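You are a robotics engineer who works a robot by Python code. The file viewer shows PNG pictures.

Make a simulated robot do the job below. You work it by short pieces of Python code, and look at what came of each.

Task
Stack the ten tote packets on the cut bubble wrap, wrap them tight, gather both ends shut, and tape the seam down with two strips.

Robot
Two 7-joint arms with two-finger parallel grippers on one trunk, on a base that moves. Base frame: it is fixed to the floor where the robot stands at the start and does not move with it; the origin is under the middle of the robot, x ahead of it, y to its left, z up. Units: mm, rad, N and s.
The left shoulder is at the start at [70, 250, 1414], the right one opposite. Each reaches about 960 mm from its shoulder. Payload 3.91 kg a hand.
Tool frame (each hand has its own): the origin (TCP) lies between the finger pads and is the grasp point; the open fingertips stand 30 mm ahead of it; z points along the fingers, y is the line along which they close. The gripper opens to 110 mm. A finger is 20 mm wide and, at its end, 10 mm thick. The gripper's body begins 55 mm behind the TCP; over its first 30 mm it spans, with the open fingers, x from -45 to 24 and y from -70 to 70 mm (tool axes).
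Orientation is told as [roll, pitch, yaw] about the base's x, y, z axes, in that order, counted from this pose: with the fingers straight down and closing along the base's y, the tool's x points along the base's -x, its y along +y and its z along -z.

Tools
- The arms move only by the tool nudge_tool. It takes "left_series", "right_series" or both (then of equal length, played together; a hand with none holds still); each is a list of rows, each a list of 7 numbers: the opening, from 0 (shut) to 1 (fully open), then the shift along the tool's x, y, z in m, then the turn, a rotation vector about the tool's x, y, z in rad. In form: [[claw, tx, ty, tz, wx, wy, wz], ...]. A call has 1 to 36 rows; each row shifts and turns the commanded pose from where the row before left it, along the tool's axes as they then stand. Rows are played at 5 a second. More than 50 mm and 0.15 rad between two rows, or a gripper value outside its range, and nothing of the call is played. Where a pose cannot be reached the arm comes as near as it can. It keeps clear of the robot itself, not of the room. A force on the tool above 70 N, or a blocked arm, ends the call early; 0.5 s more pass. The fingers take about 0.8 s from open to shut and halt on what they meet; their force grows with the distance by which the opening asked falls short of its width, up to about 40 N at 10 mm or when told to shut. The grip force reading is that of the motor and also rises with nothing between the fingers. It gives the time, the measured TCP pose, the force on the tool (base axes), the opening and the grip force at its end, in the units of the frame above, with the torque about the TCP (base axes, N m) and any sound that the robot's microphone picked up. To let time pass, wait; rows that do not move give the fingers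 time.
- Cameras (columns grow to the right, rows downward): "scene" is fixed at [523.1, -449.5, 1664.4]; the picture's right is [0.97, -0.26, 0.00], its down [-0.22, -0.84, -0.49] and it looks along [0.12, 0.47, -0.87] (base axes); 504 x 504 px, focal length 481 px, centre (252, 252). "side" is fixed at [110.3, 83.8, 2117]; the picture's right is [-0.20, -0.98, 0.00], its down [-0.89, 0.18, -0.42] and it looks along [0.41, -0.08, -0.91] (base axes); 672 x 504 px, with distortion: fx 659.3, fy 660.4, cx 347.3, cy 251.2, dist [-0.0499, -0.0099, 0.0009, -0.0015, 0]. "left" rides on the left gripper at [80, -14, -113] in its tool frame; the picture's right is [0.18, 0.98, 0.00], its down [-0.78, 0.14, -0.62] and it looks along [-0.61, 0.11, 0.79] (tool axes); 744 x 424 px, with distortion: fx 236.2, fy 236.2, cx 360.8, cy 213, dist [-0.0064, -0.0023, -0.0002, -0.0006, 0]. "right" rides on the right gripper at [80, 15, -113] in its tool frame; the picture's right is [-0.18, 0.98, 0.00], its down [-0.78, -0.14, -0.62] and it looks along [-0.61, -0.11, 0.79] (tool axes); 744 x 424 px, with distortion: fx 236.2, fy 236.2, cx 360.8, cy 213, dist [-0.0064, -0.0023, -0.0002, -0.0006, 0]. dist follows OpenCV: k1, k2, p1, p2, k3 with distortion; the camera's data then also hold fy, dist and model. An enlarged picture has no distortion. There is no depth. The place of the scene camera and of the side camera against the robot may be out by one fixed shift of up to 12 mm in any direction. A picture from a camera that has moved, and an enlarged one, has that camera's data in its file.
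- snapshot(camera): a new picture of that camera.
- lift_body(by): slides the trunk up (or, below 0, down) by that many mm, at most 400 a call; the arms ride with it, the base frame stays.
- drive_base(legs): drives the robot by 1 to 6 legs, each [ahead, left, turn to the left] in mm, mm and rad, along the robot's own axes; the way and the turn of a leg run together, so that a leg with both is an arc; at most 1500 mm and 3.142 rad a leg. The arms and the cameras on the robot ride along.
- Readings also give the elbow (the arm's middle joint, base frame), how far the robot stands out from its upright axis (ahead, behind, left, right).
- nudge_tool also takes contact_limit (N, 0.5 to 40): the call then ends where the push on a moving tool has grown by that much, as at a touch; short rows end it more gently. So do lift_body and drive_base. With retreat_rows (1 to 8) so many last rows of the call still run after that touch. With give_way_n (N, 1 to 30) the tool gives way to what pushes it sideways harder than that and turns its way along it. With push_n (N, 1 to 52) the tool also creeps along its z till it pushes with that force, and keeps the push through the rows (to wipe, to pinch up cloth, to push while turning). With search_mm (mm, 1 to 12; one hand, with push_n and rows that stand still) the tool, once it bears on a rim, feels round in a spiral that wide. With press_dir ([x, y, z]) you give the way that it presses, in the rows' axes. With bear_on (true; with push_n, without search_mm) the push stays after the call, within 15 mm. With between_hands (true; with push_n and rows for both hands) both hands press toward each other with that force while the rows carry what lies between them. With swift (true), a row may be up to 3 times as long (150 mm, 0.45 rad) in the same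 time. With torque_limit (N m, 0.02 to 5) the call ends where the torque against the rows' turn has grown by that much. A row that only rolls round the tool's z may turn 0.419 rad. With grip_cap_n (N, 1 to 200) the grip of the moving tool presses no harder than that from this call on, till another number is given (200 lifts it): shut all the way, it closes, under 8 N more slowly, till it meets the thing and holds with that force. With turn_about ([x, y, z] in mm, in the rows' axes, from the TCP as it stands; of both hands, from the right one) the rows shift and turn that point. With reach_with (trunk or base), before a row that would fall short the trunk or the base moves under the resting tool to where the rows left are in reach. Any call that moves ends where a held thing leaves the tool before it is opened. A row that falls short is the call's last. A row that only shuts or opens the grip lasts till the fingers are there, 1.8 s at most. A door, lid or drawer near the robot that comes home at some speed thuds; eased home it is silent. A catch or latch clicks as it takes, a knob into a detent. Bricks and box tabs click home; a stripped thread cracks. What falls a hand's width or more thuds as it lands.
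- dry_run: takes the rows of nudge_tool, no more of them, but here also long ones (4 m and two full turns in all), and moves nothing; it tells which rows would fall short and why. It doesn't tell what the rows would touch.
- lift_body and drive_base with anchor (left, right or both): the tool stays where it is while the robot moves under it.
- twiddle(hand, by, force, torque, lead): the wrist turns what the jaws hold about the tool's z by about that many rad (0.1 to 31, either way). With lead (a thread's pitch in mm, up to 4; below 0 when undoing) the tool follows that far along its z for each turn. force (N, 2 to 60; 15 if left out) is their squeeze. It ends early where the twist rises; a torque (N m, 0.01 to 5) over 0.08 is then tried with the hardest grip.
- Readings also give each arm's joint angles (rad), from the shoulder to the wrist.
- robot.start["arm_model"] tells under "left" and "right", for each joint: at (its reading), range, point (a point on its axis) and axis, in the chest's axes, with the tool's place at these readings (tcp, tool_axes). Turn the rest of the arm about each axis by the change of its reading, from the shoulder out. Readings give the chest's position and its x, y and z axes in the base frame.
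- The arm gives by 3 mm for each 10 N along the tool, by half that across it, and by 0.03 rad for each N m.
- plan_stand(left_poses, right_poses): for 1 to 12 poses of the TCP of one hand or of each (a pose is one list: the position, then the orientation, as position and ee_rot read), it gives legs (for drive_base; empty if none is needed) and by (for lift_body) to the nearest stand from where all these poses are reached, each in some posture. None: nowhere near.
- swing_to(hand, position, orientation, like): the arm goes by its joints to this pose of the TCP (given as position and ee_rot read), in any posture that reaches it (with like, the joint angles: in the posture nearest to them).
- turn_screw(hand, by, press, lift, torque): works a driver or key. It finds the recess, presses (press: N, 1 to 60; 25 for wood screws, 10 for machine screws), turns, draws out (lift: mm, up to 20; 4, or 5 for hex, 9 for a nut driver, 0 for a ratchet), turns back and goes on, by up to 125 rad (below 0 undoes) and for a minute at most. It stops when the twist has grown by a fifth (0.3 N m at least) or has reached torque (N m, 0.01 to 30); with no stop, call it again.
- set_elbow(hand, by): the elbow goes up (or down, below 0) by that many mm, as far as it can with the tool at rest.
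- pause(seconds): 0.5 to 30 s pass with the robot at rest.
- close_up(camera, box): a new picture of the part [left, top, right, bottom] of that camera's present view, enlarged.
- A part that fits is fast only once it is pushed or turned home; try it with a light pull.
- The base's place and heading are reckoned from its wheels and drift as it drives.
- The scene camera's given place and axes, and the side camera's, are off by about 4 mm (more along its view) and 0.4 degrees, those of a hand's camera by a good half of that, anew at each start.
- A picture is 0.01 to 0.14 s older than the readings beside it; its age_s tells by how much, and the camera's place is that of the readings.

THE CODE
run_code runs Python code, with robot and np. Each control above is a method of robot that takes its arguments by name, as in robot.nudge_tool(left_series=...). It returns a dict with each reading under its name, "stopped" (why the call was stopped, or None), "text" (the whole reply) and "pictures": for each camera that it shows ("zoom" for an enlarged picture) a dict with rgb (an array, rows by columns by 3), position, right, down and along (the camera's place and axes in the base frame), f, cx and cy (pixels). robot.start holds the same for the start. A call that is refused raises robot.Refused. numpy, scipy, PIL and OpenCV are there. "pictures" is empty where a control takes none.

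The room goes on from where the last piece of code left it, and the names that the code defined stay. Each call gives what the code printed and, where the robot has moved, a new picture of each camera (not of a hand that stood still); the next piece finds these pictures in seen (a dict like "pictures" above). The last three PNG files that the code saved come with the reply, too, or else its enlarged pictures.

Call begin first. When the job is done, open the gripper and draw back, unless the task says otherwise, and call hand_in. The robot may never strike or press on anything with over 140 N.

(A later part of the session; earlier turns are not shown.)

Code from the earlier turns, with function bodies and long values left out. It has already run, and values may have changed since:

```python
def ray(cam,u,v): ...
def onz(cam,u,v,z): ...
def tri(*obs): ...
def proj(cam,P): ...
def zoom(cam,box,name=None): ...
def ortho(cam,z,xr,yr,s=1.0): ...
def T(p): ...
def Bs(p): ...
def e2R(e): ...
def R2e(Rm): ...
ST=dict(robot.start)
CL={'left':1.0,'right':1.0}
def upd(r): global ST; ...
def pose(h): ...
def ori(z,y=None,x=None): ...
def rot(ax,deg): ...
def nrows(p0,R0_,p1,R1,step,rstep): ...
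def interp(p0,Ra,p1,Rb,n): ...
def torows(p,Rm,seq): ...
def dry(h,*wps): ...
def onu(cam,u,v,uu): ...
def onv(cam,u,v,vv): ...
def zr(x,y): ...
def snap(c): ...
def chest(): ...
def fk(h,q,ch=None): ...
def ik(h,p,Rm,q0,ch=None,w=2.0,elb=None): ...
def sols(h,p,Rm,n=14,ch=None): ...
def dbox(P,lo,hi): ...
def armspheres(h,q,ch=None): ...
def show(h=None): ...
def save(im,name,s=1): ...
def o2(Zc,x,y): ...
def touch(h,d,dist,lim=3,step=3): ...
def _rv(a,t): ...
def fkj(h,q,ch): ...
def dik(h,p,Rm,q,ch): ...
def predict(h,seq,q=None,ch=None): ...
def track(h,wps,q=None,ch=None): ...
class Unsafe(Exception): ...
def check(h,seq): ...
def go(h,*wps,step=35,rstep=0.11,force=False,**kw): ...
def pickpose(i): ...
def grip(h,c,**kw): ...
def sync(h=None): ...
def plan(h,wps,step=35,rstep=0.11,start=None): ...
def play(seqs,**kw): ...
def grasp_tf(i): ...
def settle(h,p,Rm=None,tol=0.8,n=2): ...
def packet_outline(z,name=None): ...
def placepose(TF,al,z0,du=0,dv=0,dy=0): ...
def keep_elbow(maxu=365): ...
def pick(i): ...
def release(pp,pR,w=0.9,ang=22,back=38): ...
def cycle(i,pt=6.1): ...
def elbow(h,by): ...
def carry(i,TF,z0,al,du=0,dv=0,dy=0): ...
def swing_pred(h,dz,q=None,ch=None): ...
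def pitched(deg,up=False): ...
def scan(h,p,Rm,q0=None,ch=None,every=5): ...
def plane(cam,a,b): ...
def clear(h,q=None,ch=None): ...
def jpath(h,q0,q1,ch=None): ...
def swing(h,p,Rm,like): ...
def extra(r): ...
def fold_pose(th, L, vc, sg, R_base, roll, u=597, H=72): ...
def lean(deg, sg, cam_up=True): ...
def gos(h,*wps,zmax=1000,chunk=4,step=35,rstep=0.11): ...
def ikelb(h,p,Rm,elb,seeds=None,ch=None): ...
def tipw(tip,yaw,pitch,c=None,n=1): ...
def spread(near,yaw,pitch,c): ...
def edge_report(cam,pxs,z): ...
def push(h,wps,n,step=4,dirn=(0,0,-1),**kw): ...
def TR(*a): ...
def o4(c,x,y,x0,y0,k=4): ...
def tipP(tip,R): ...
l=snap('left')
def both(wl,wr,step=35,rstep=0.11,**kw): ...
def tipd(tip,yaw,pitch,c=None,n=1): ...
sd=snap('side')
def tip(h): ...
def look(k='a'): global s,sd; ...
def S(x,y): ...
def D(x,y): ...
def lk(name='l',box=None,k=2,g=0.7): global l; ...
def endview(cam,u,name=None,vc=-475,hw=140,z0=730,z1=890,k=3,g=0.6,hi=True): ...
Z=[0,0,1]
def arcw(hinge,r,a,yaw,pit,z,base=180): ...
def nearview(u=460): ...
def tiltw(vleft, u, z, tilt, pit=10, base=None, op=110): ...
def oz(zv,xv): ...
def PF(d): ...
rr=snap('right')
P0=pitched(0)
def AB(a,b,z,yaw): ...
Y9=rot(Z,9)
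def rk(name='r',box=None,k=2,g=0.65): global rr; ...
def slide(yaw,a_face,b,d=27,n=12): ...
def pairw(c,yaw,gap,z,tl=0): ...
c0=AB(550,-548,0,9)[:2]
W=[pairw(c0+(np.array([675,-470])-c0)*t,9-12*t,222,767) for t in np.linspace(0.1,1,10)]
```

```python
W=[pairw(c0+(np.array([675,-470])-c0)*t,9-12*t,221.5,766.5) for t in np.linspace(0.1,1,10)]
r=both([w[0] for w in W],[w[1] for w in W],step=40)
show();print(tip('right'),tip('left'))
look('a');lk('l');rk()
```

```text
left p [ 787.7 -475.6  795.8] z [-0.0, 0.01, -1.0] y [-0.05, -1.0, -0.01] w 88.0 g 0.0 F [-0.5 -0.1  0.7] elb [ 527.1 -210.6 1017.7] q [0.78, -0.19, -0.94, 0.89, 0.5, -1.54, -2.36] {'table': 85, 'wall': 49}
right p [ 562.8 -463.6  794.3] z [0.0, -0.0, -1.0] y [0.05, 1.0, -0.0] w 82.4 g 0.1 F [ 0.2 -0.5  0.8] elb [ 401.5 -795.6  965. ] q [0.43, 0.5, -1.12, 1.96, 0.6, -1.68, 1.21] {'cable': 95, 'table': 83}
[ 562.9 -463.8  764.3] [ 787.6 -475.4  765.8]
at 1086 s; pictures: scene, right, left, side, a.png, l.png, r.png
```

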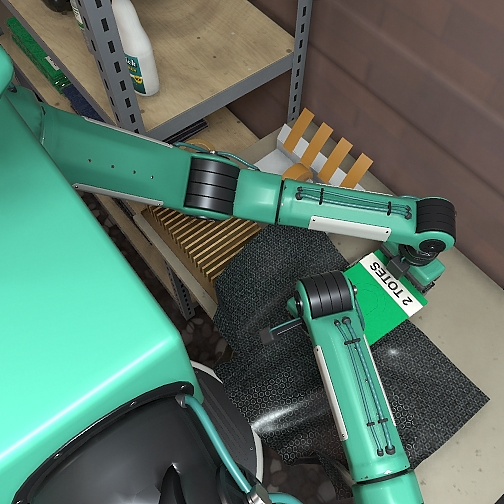

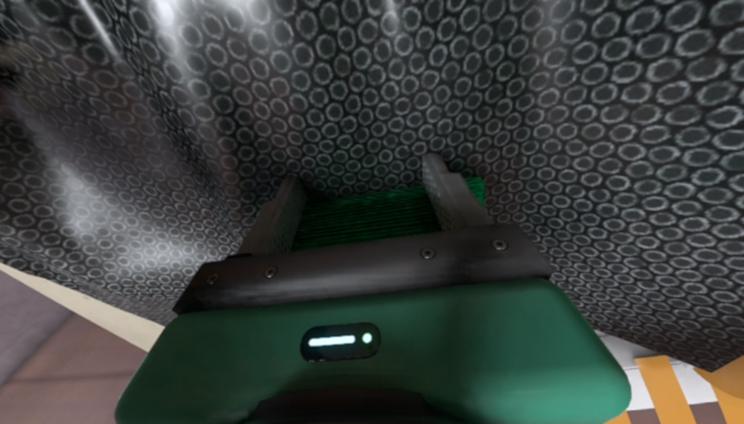

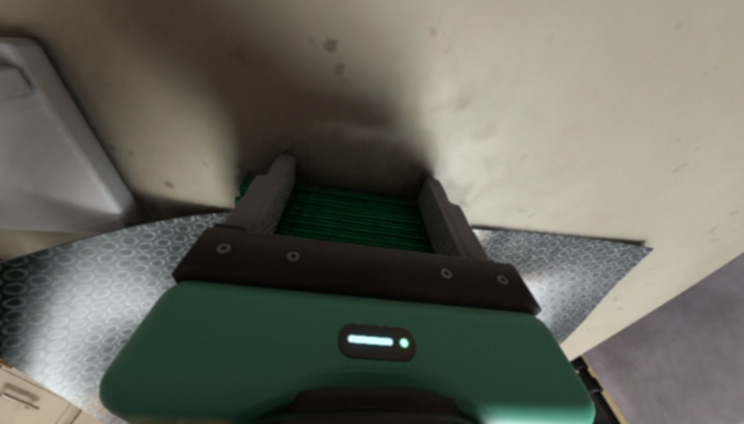

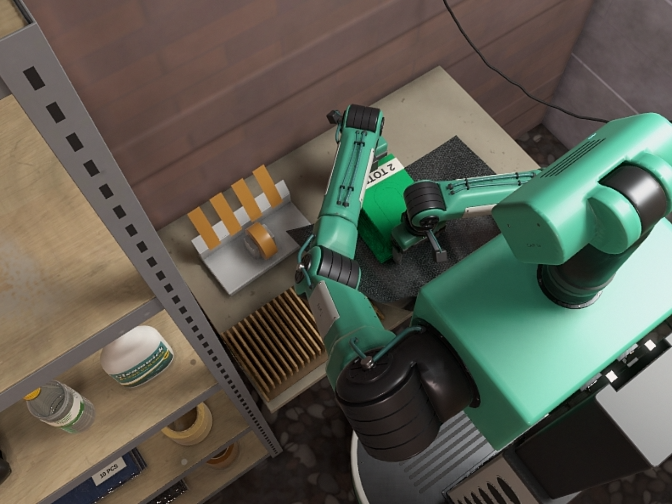

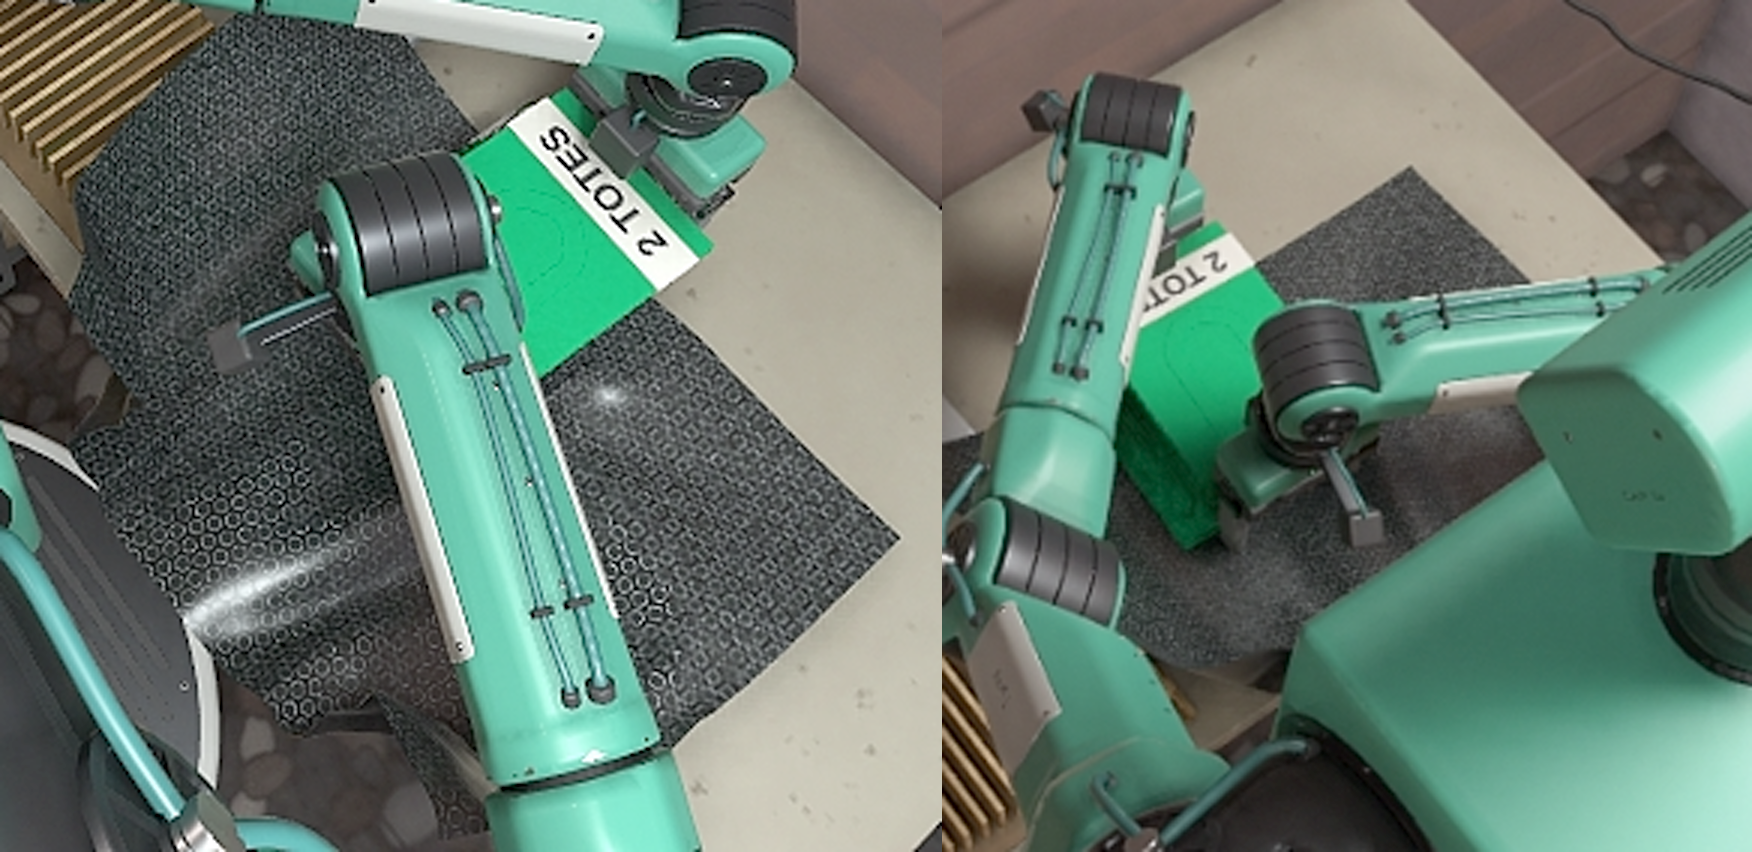

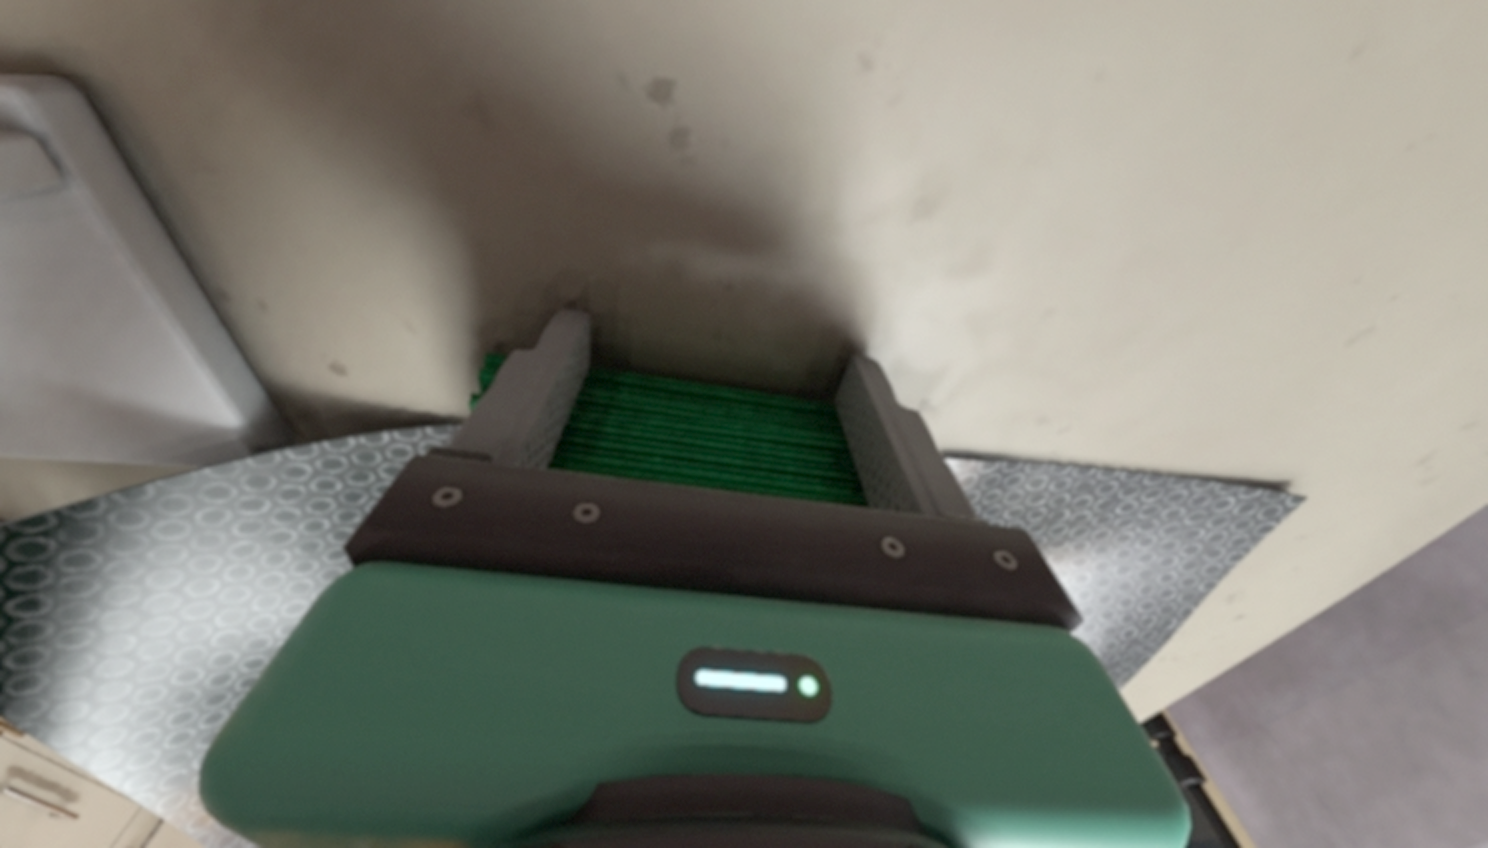

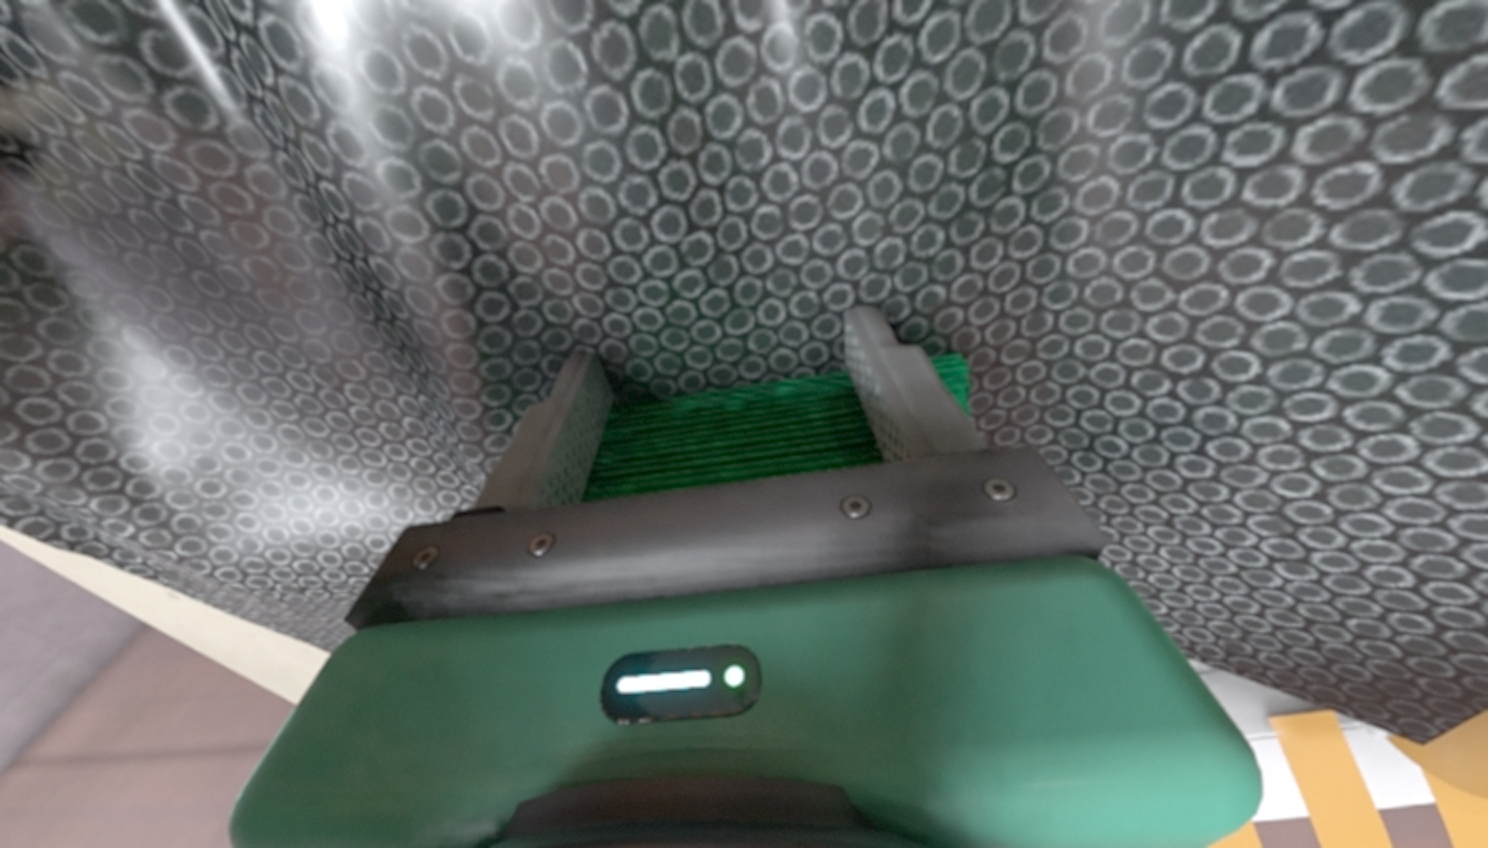

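```python
print('FR corner',TR(S(900,537),D(1410,166),o2(l,1306,496)))
print('rim',T(onz(*S(655,297),764)),T(onz(*S(478,132),764)),T(onz(*o2(l,955,458),764)),T(onz(*o2(l,460,426),764)))
print('right edge',T(onz(*S(675,748),766)),T(onz(*D(1528,280),766)))
print('top far R',TR(S(714,247),D(1215,220)),T(onz(*S(565,88),833)))
print('bottom near L',T(onz(*D(1185,550),764)),T(onz(*o2(rr,965,354),764)),'far L',T(onz(*o2(l,487,354),764)))
print('FL corner',TR((sd,287,231),o2(rr,1422,744)))
zs=zoom('side',[250,170,420,340],'z.png')
```

```text
FR corner (array([ 750.9, -744.7,  762.2]), array([4. , 3.9, 1. ]))
rim [ 754.3 -547.6  764. ] [ 750.4 -385.4  764. ] [ 751.8 -576.8  764. ] [ 741.8 -378.4  764. ]
right edge [ 556.9 -739.9  766. ] [ 606.8 -745.4  766. ]
top far R (array([ 775.8, -552.7,  819.8]), array([3.8, 3.8])) [ 783.3 -416.4  833. ]
bottom near L [ 579.3 -380.5  764. ] [ 581.1 -383.3  764. ] far L [ 776.1 -394.5  764. ]
FL corner (array([ 732.1, -238.1,  846.4]), array([1.9, 1.9]))
at 1086 s; pictures: z.png
```

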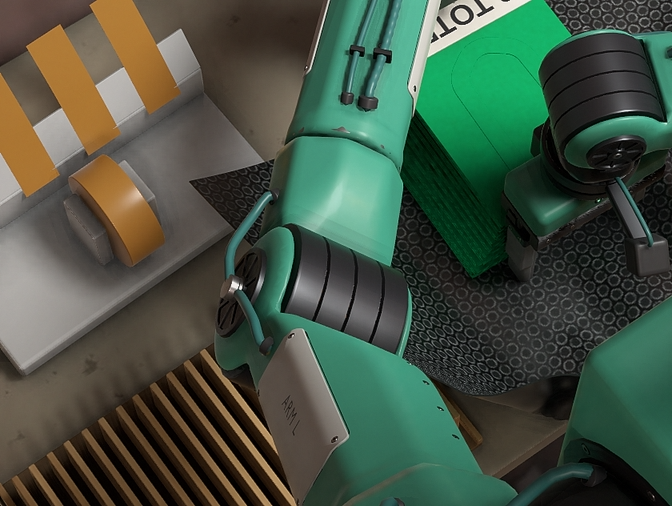

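```python
c1=np.array([675.3,-466.])
wl_,wr_=pairw([675.3,-469.5],-3,226,765.3,tl=2.5)
both([wl_],[wr_])
wl_,wr_=pairw([675.3,-469.5],-3,220,765.3,tl=2.5)
both([wl_+(None,3)],[wr_+(None,3)])
show();print(tip('right'),tip('left'))
def carry2(d,n=12,rows=5,pre=0):
    d=np.array(d,float);ser={}
    for h in ('left','right'):
        Rm=pose(h)[1];st=list(map(float,Rm.T@d/rows/1000))
        ser[h+'_series']=[[CL[h],0,0,0,0,0,0]]*pre+[[CL[h]]+st+[0,0,0]]*rows
    pr,Rr=pose('right');mid=Rr.T@((pose('left')[0]-pr)/2)
    r=upd(robot.nudge_tool(**ser,push_n=n,between_hands=True,turn_about=list(map(float,mid))))
    print(r['stopped'],[x for x in r['text'].split('\n') if not any(x.startswith(k) for k in ('t:','left_','right_','trunk','robot x','stands','chest','at ','stops so','left joints allow','right joints allow'))])
    sync();print(tip('left'),tip('right'),'FL',T(ST['left_force']),'FR',T(ST['right_force']))
    return r
carry2([0,0,10],14,rows=5,pre=5)
look('a');lk('l');rk()
```

```text
left p [ 786.7 -476.7  794.7] z [-0.04, 0.0, -1.0] y [-0.05, -1.0, 0.0] w 88.0 g 0.4 F [ 0.9 -0.2 -0.1] elb [ 529.6 -219.6 1021.6] q [0.79, -0.2, -0.92, 0.85, 0.53, -1.55, -2.38] {'table': 85, 'wall': 45}
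right p [ 563.5 -463.8  794.2] z [0.04, -0.0, -1.0] y [0.05, 1.0, 0.0] w 82.4 g 0.5 F [-1.5  0.   3.1] elb [ 396.6 -799.8  964. ] q [0.42, 0.51, -1.13, 1.97, 0.56, -1.66, 1.22] {'cable': 95, 'table': 83}
[ 564.8 -463.8  764.2] [ 785.6 -476.6  764.7]
None []
[ 785.2 -475.   775. ] [ 564.5 -462.4  770.1] FL [14.5 -1.1 -2.2] FR [-14.    1.3  -3.5]
at 1090 s; pictures: scene, right, left, side, a.png, l.png, r.png
```

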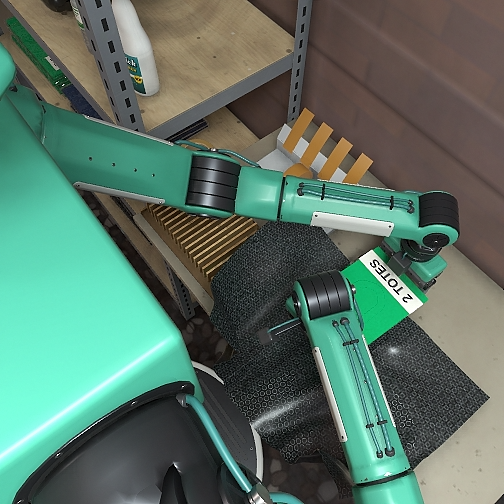

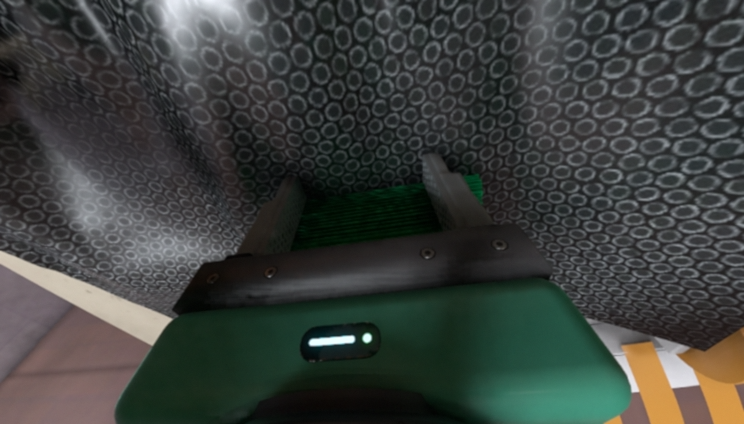

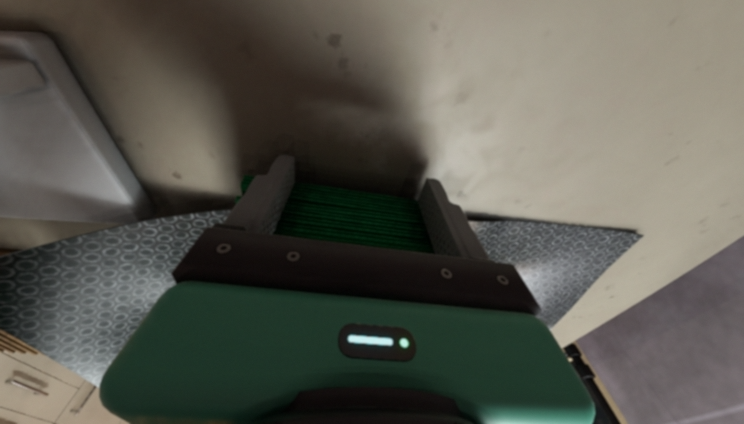

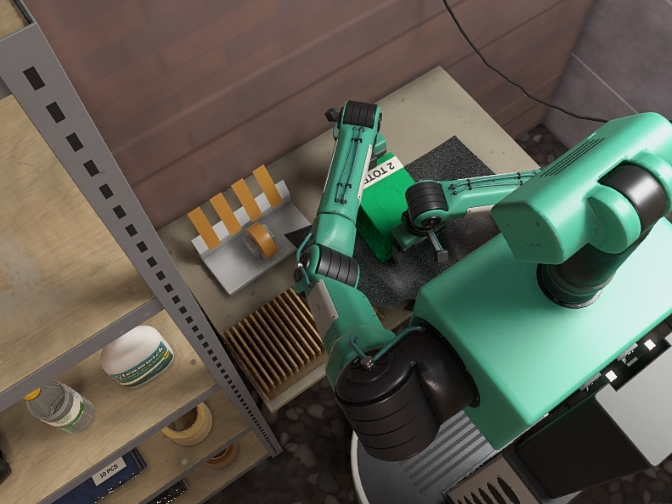

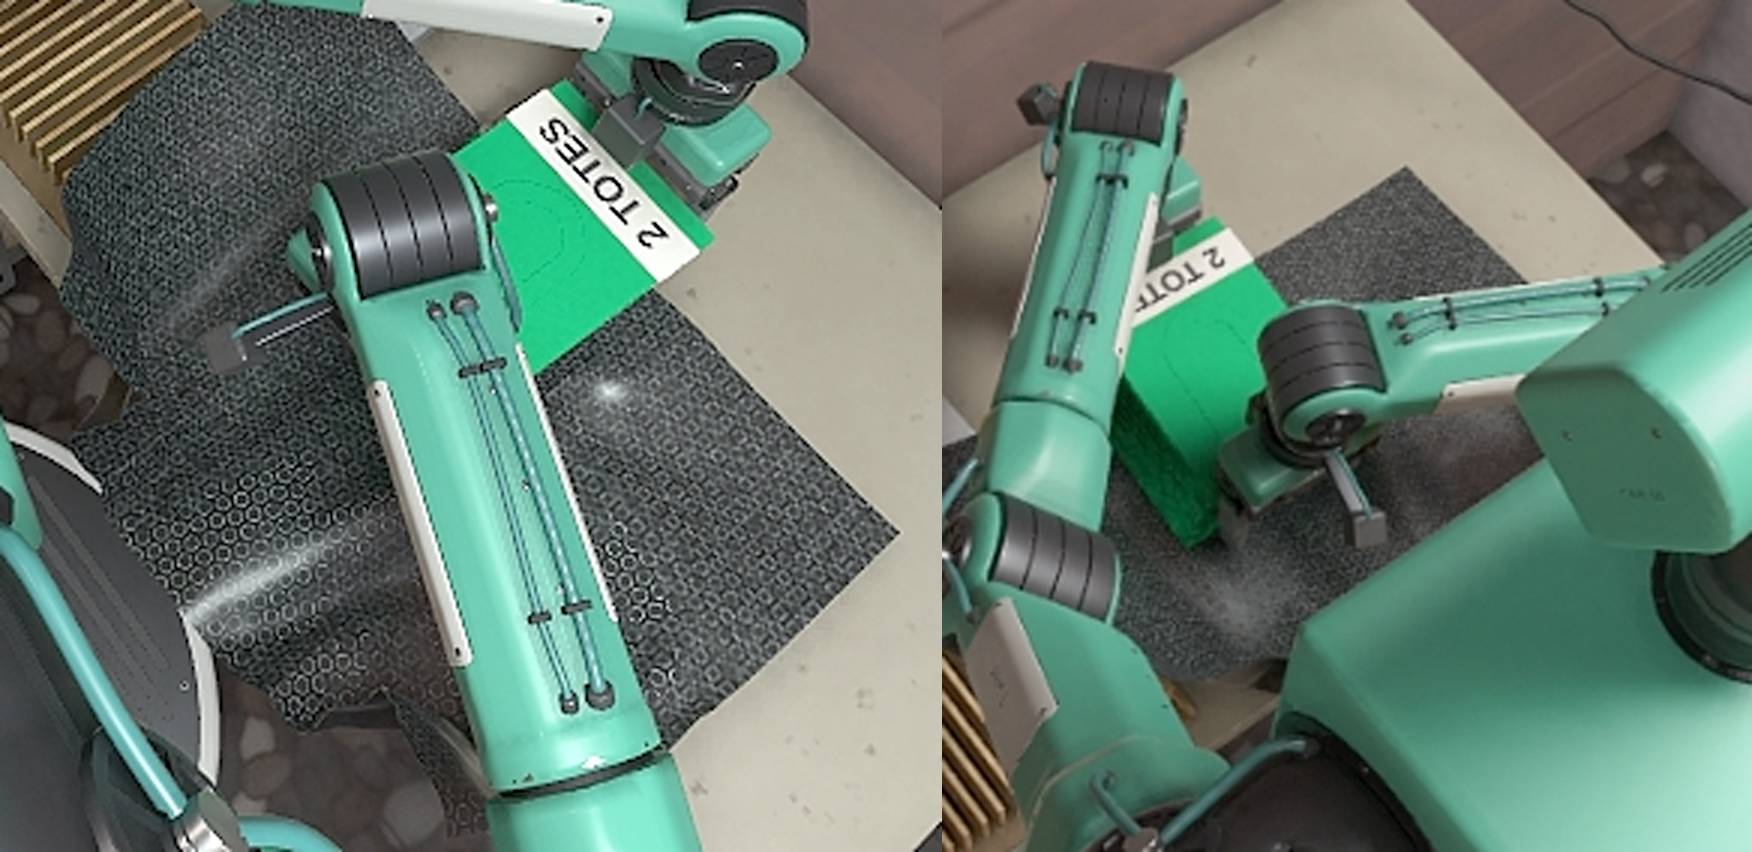

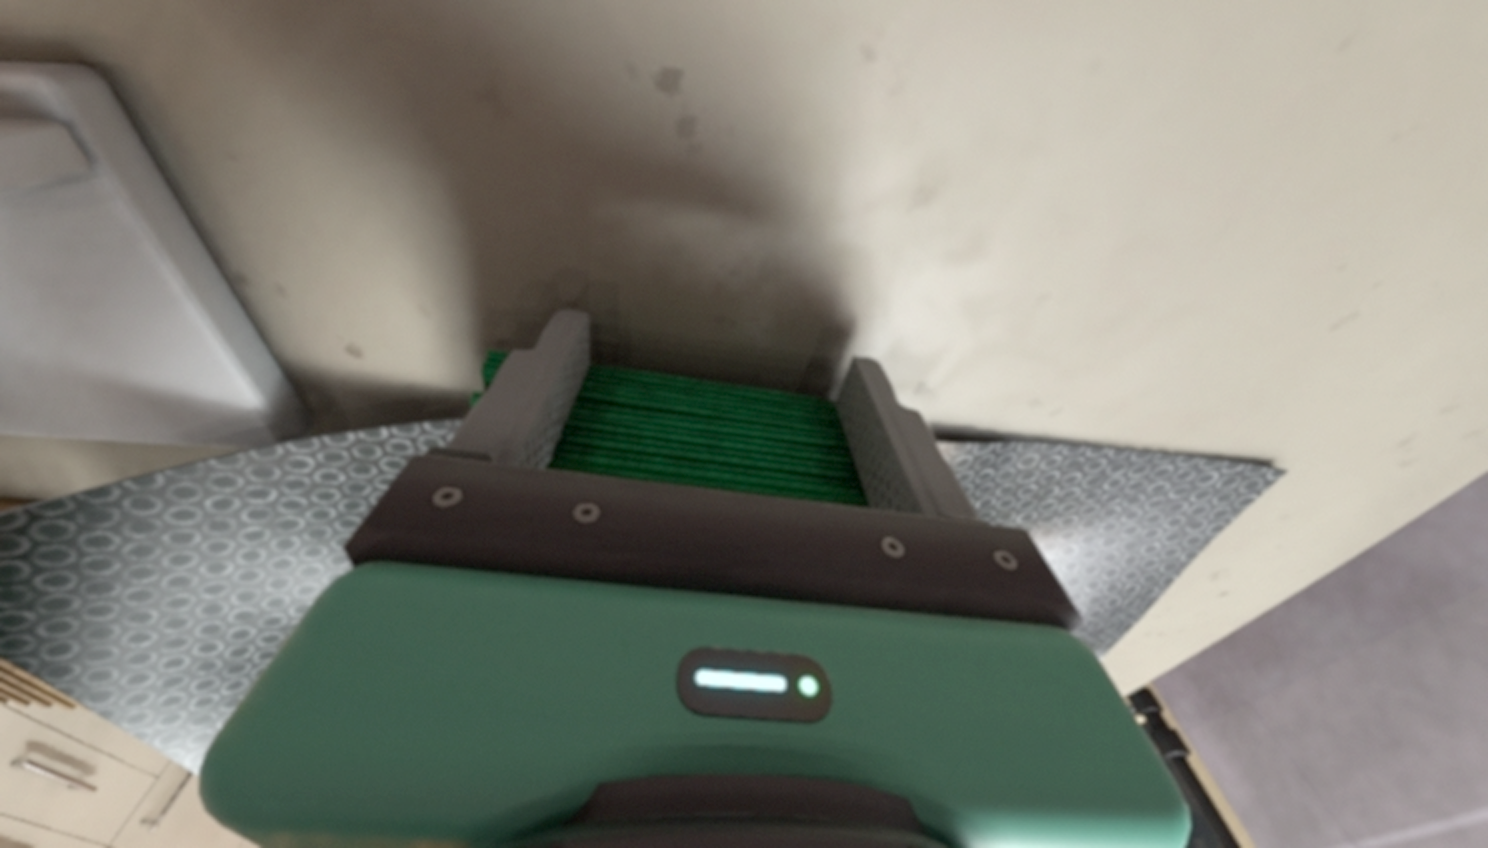

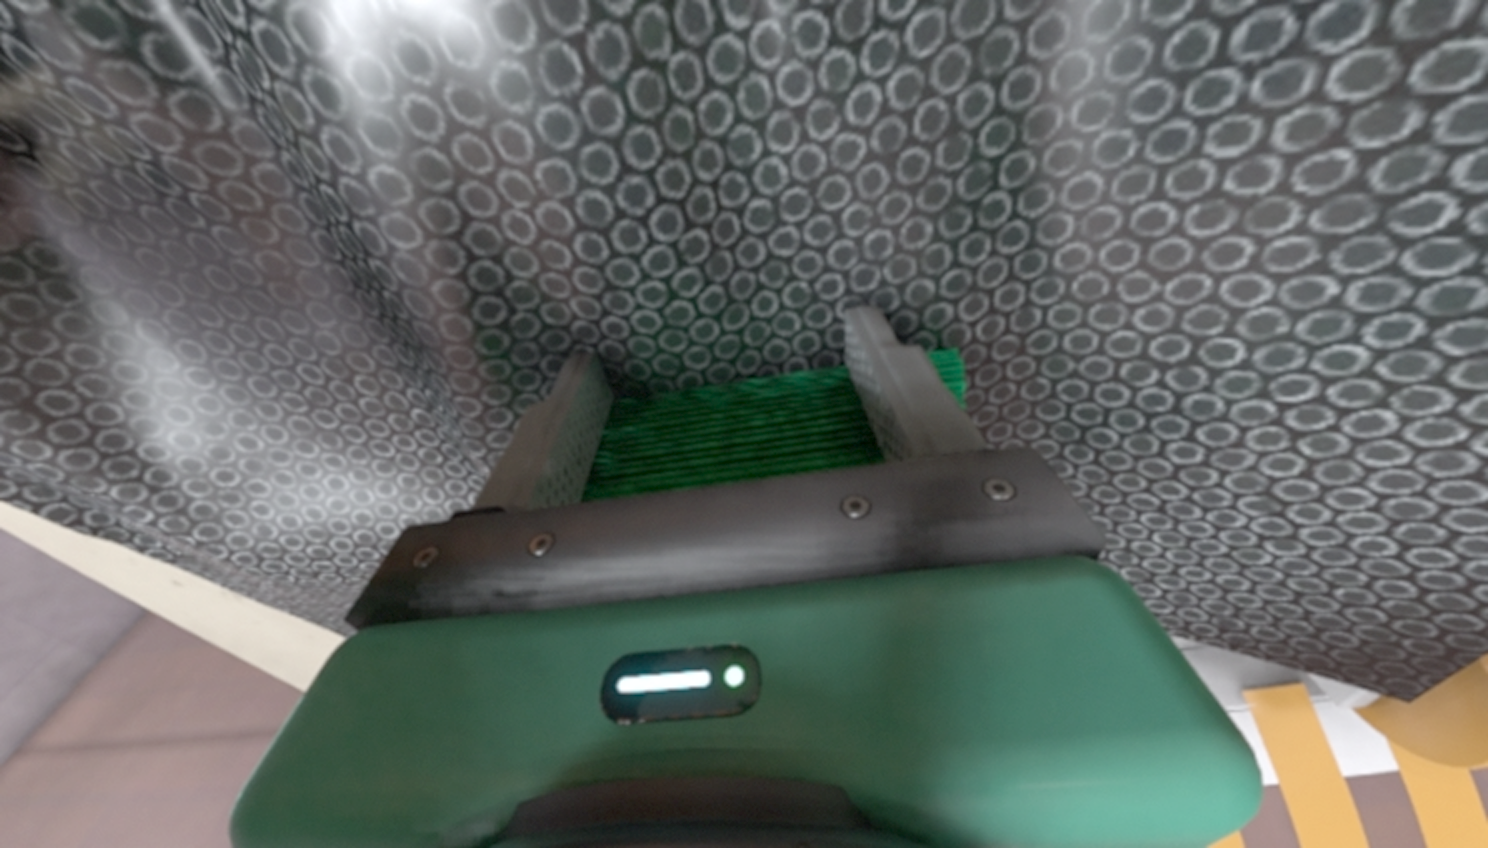

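```python
carry2([0,-20,14],14,rows=4)
carry2([-60,-22,0],14,rows=8)
look('a');lk('l');rk()
```

```text
None []
[ 784.7 -495.9  788.3] [ 564.7 -484.1  786.3] FL [14.8 -1.  -2.3] FR [-13.8   0.4  -3.3]
None []
[ 724.8 -516.6  790.3] [ 504.  -506.5  783.5] FL [13.  -2.6 -2.5] FR [-12.7   1.4  -3.4]
at 1093 s; pictures: scene, right, left, side, a.png, l.png, r.png
```

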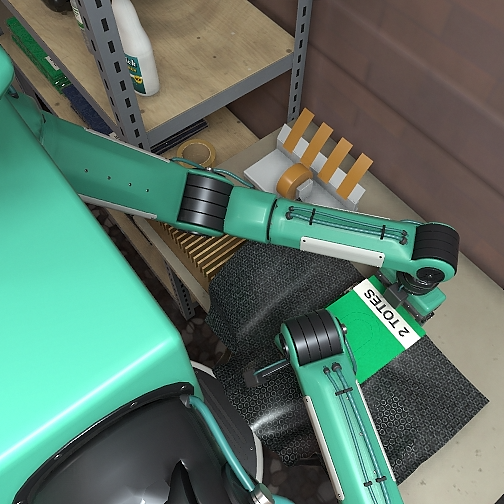

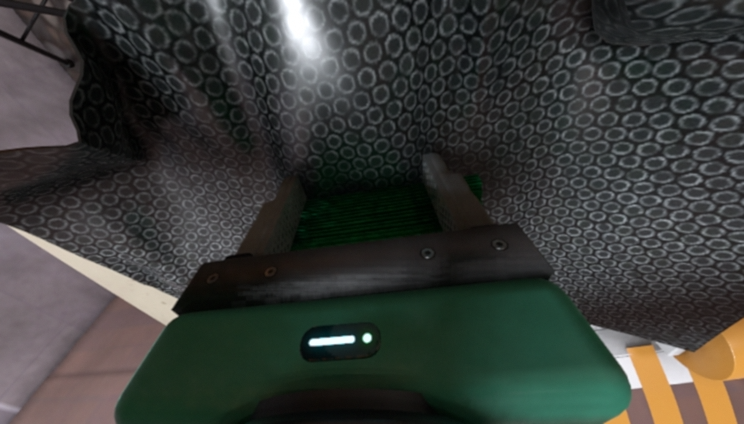

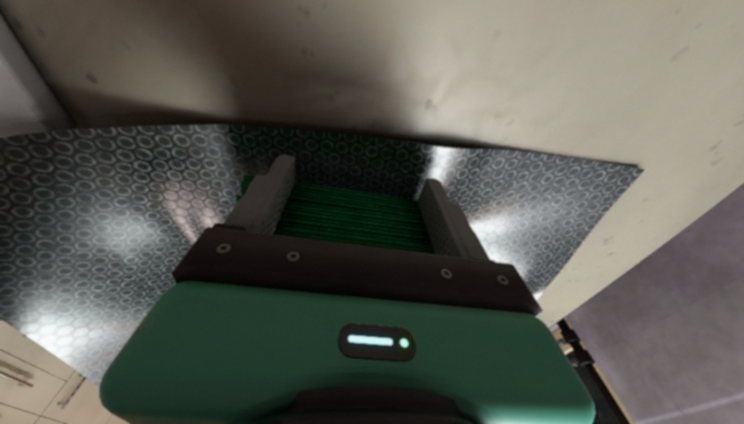

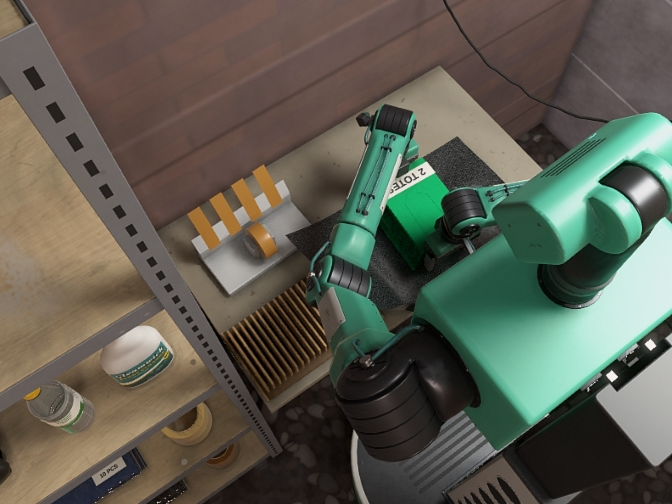

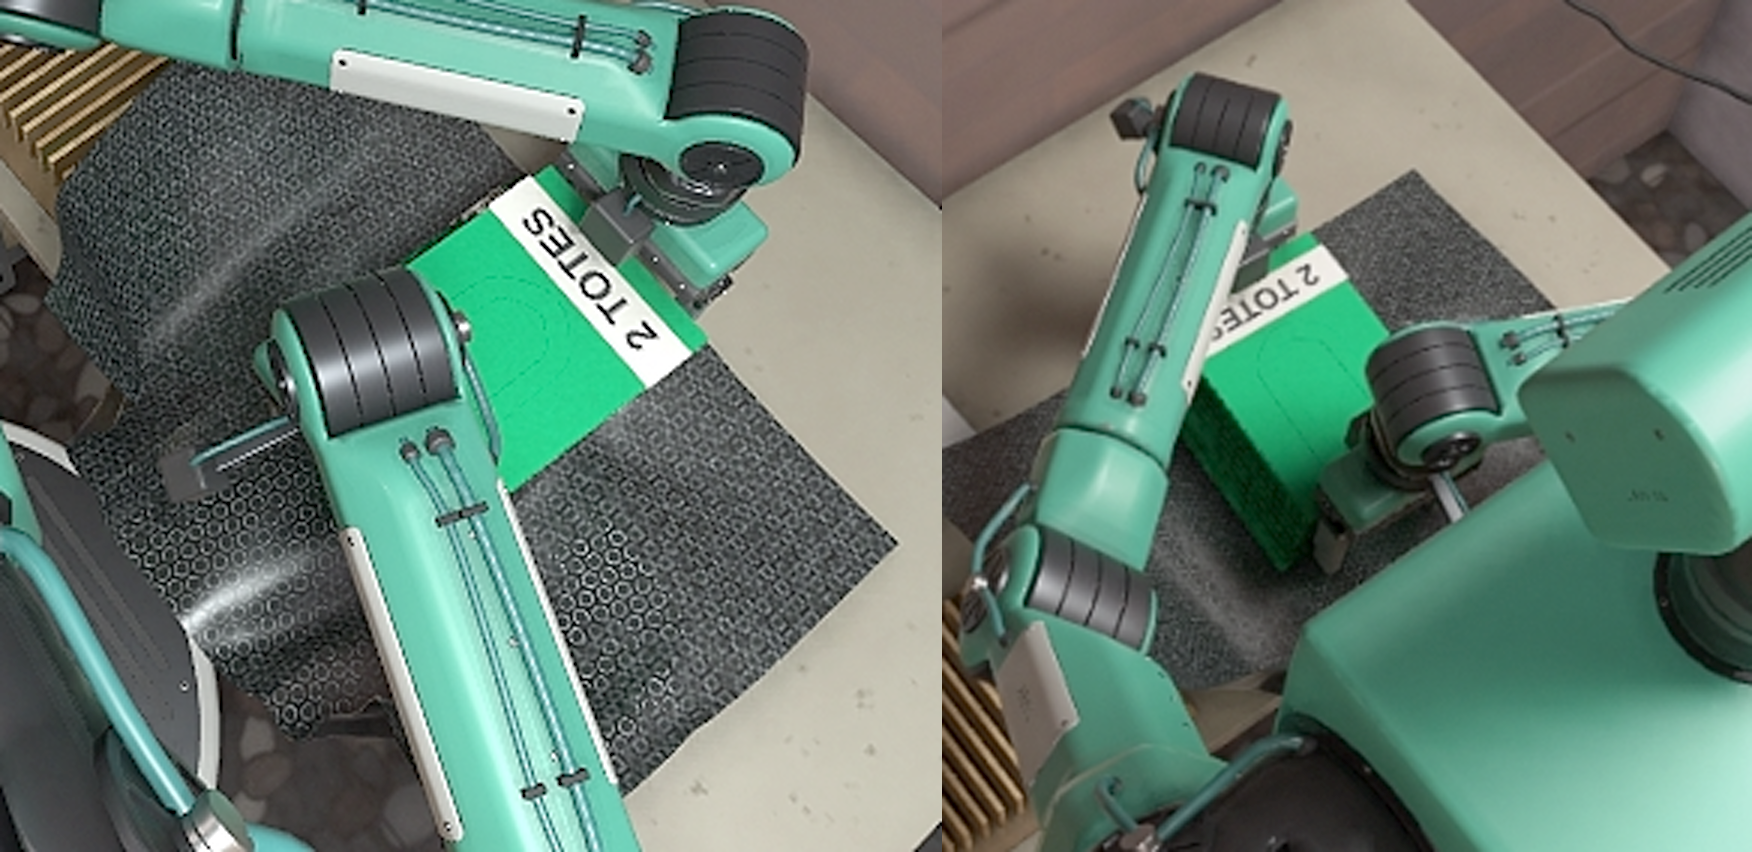

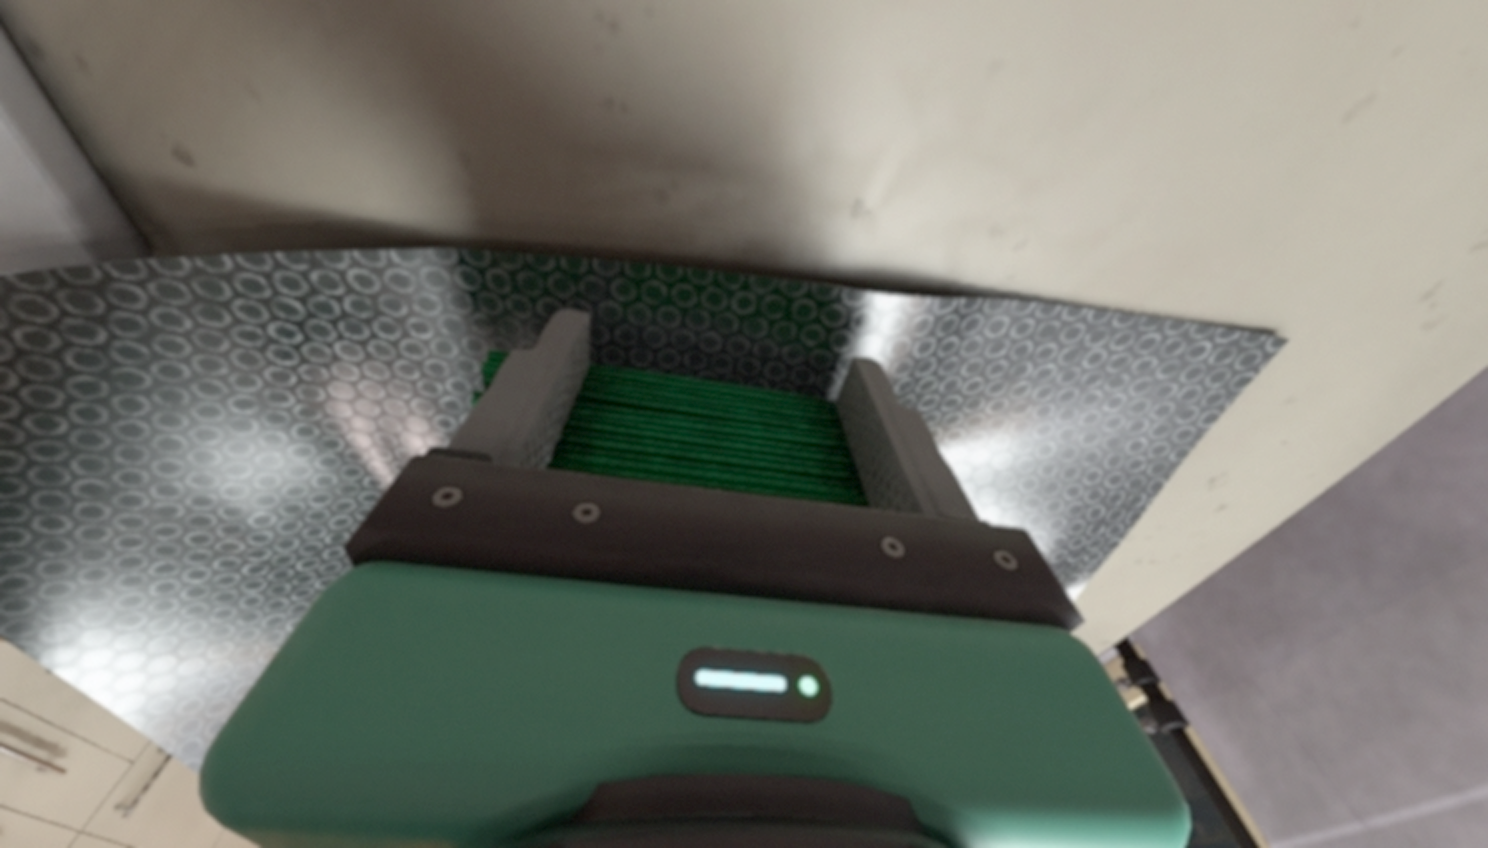

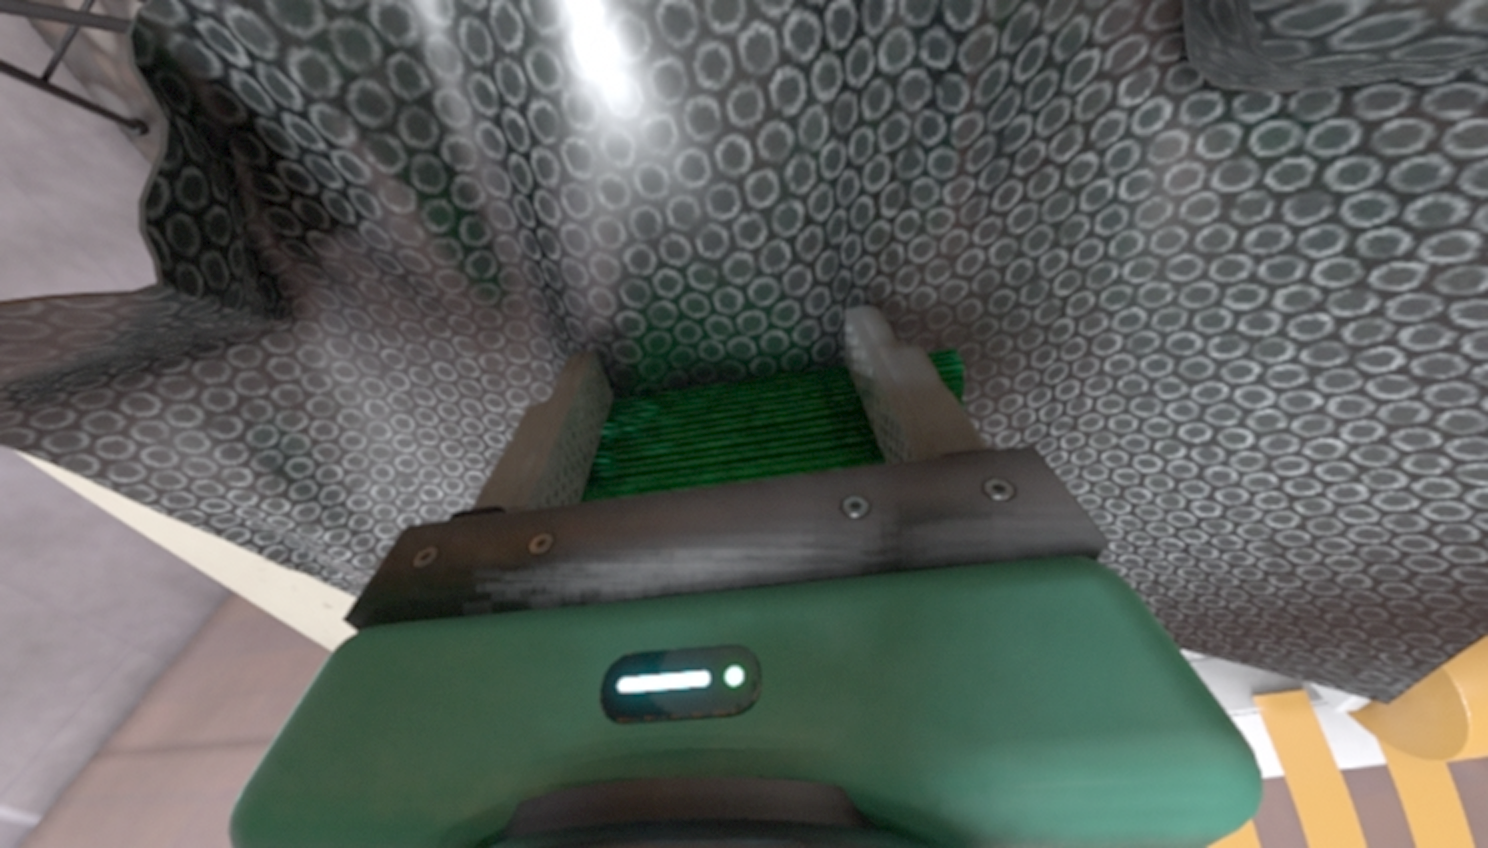

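```python
print('FR corner',TR(S(897,545),D(1416,170),o2(l,1286,341)))
carry2([-51,0,0],14,rows=7)
look('a');lk('l');rk()
```

```text
FR corner (array([ 746.4, -747.2,  759.2]), array([4.3, 3.5, 1.2]))
None []
[ 673.9 -518.   790.4] [ 453.8 -505.3  783.2] FL [11.9 -1.8 -2.5] FR [-10.9   1.2  -3.4]
at 1095 s; pictures: scene, right, left, side, a.png, l.png, r.png
```

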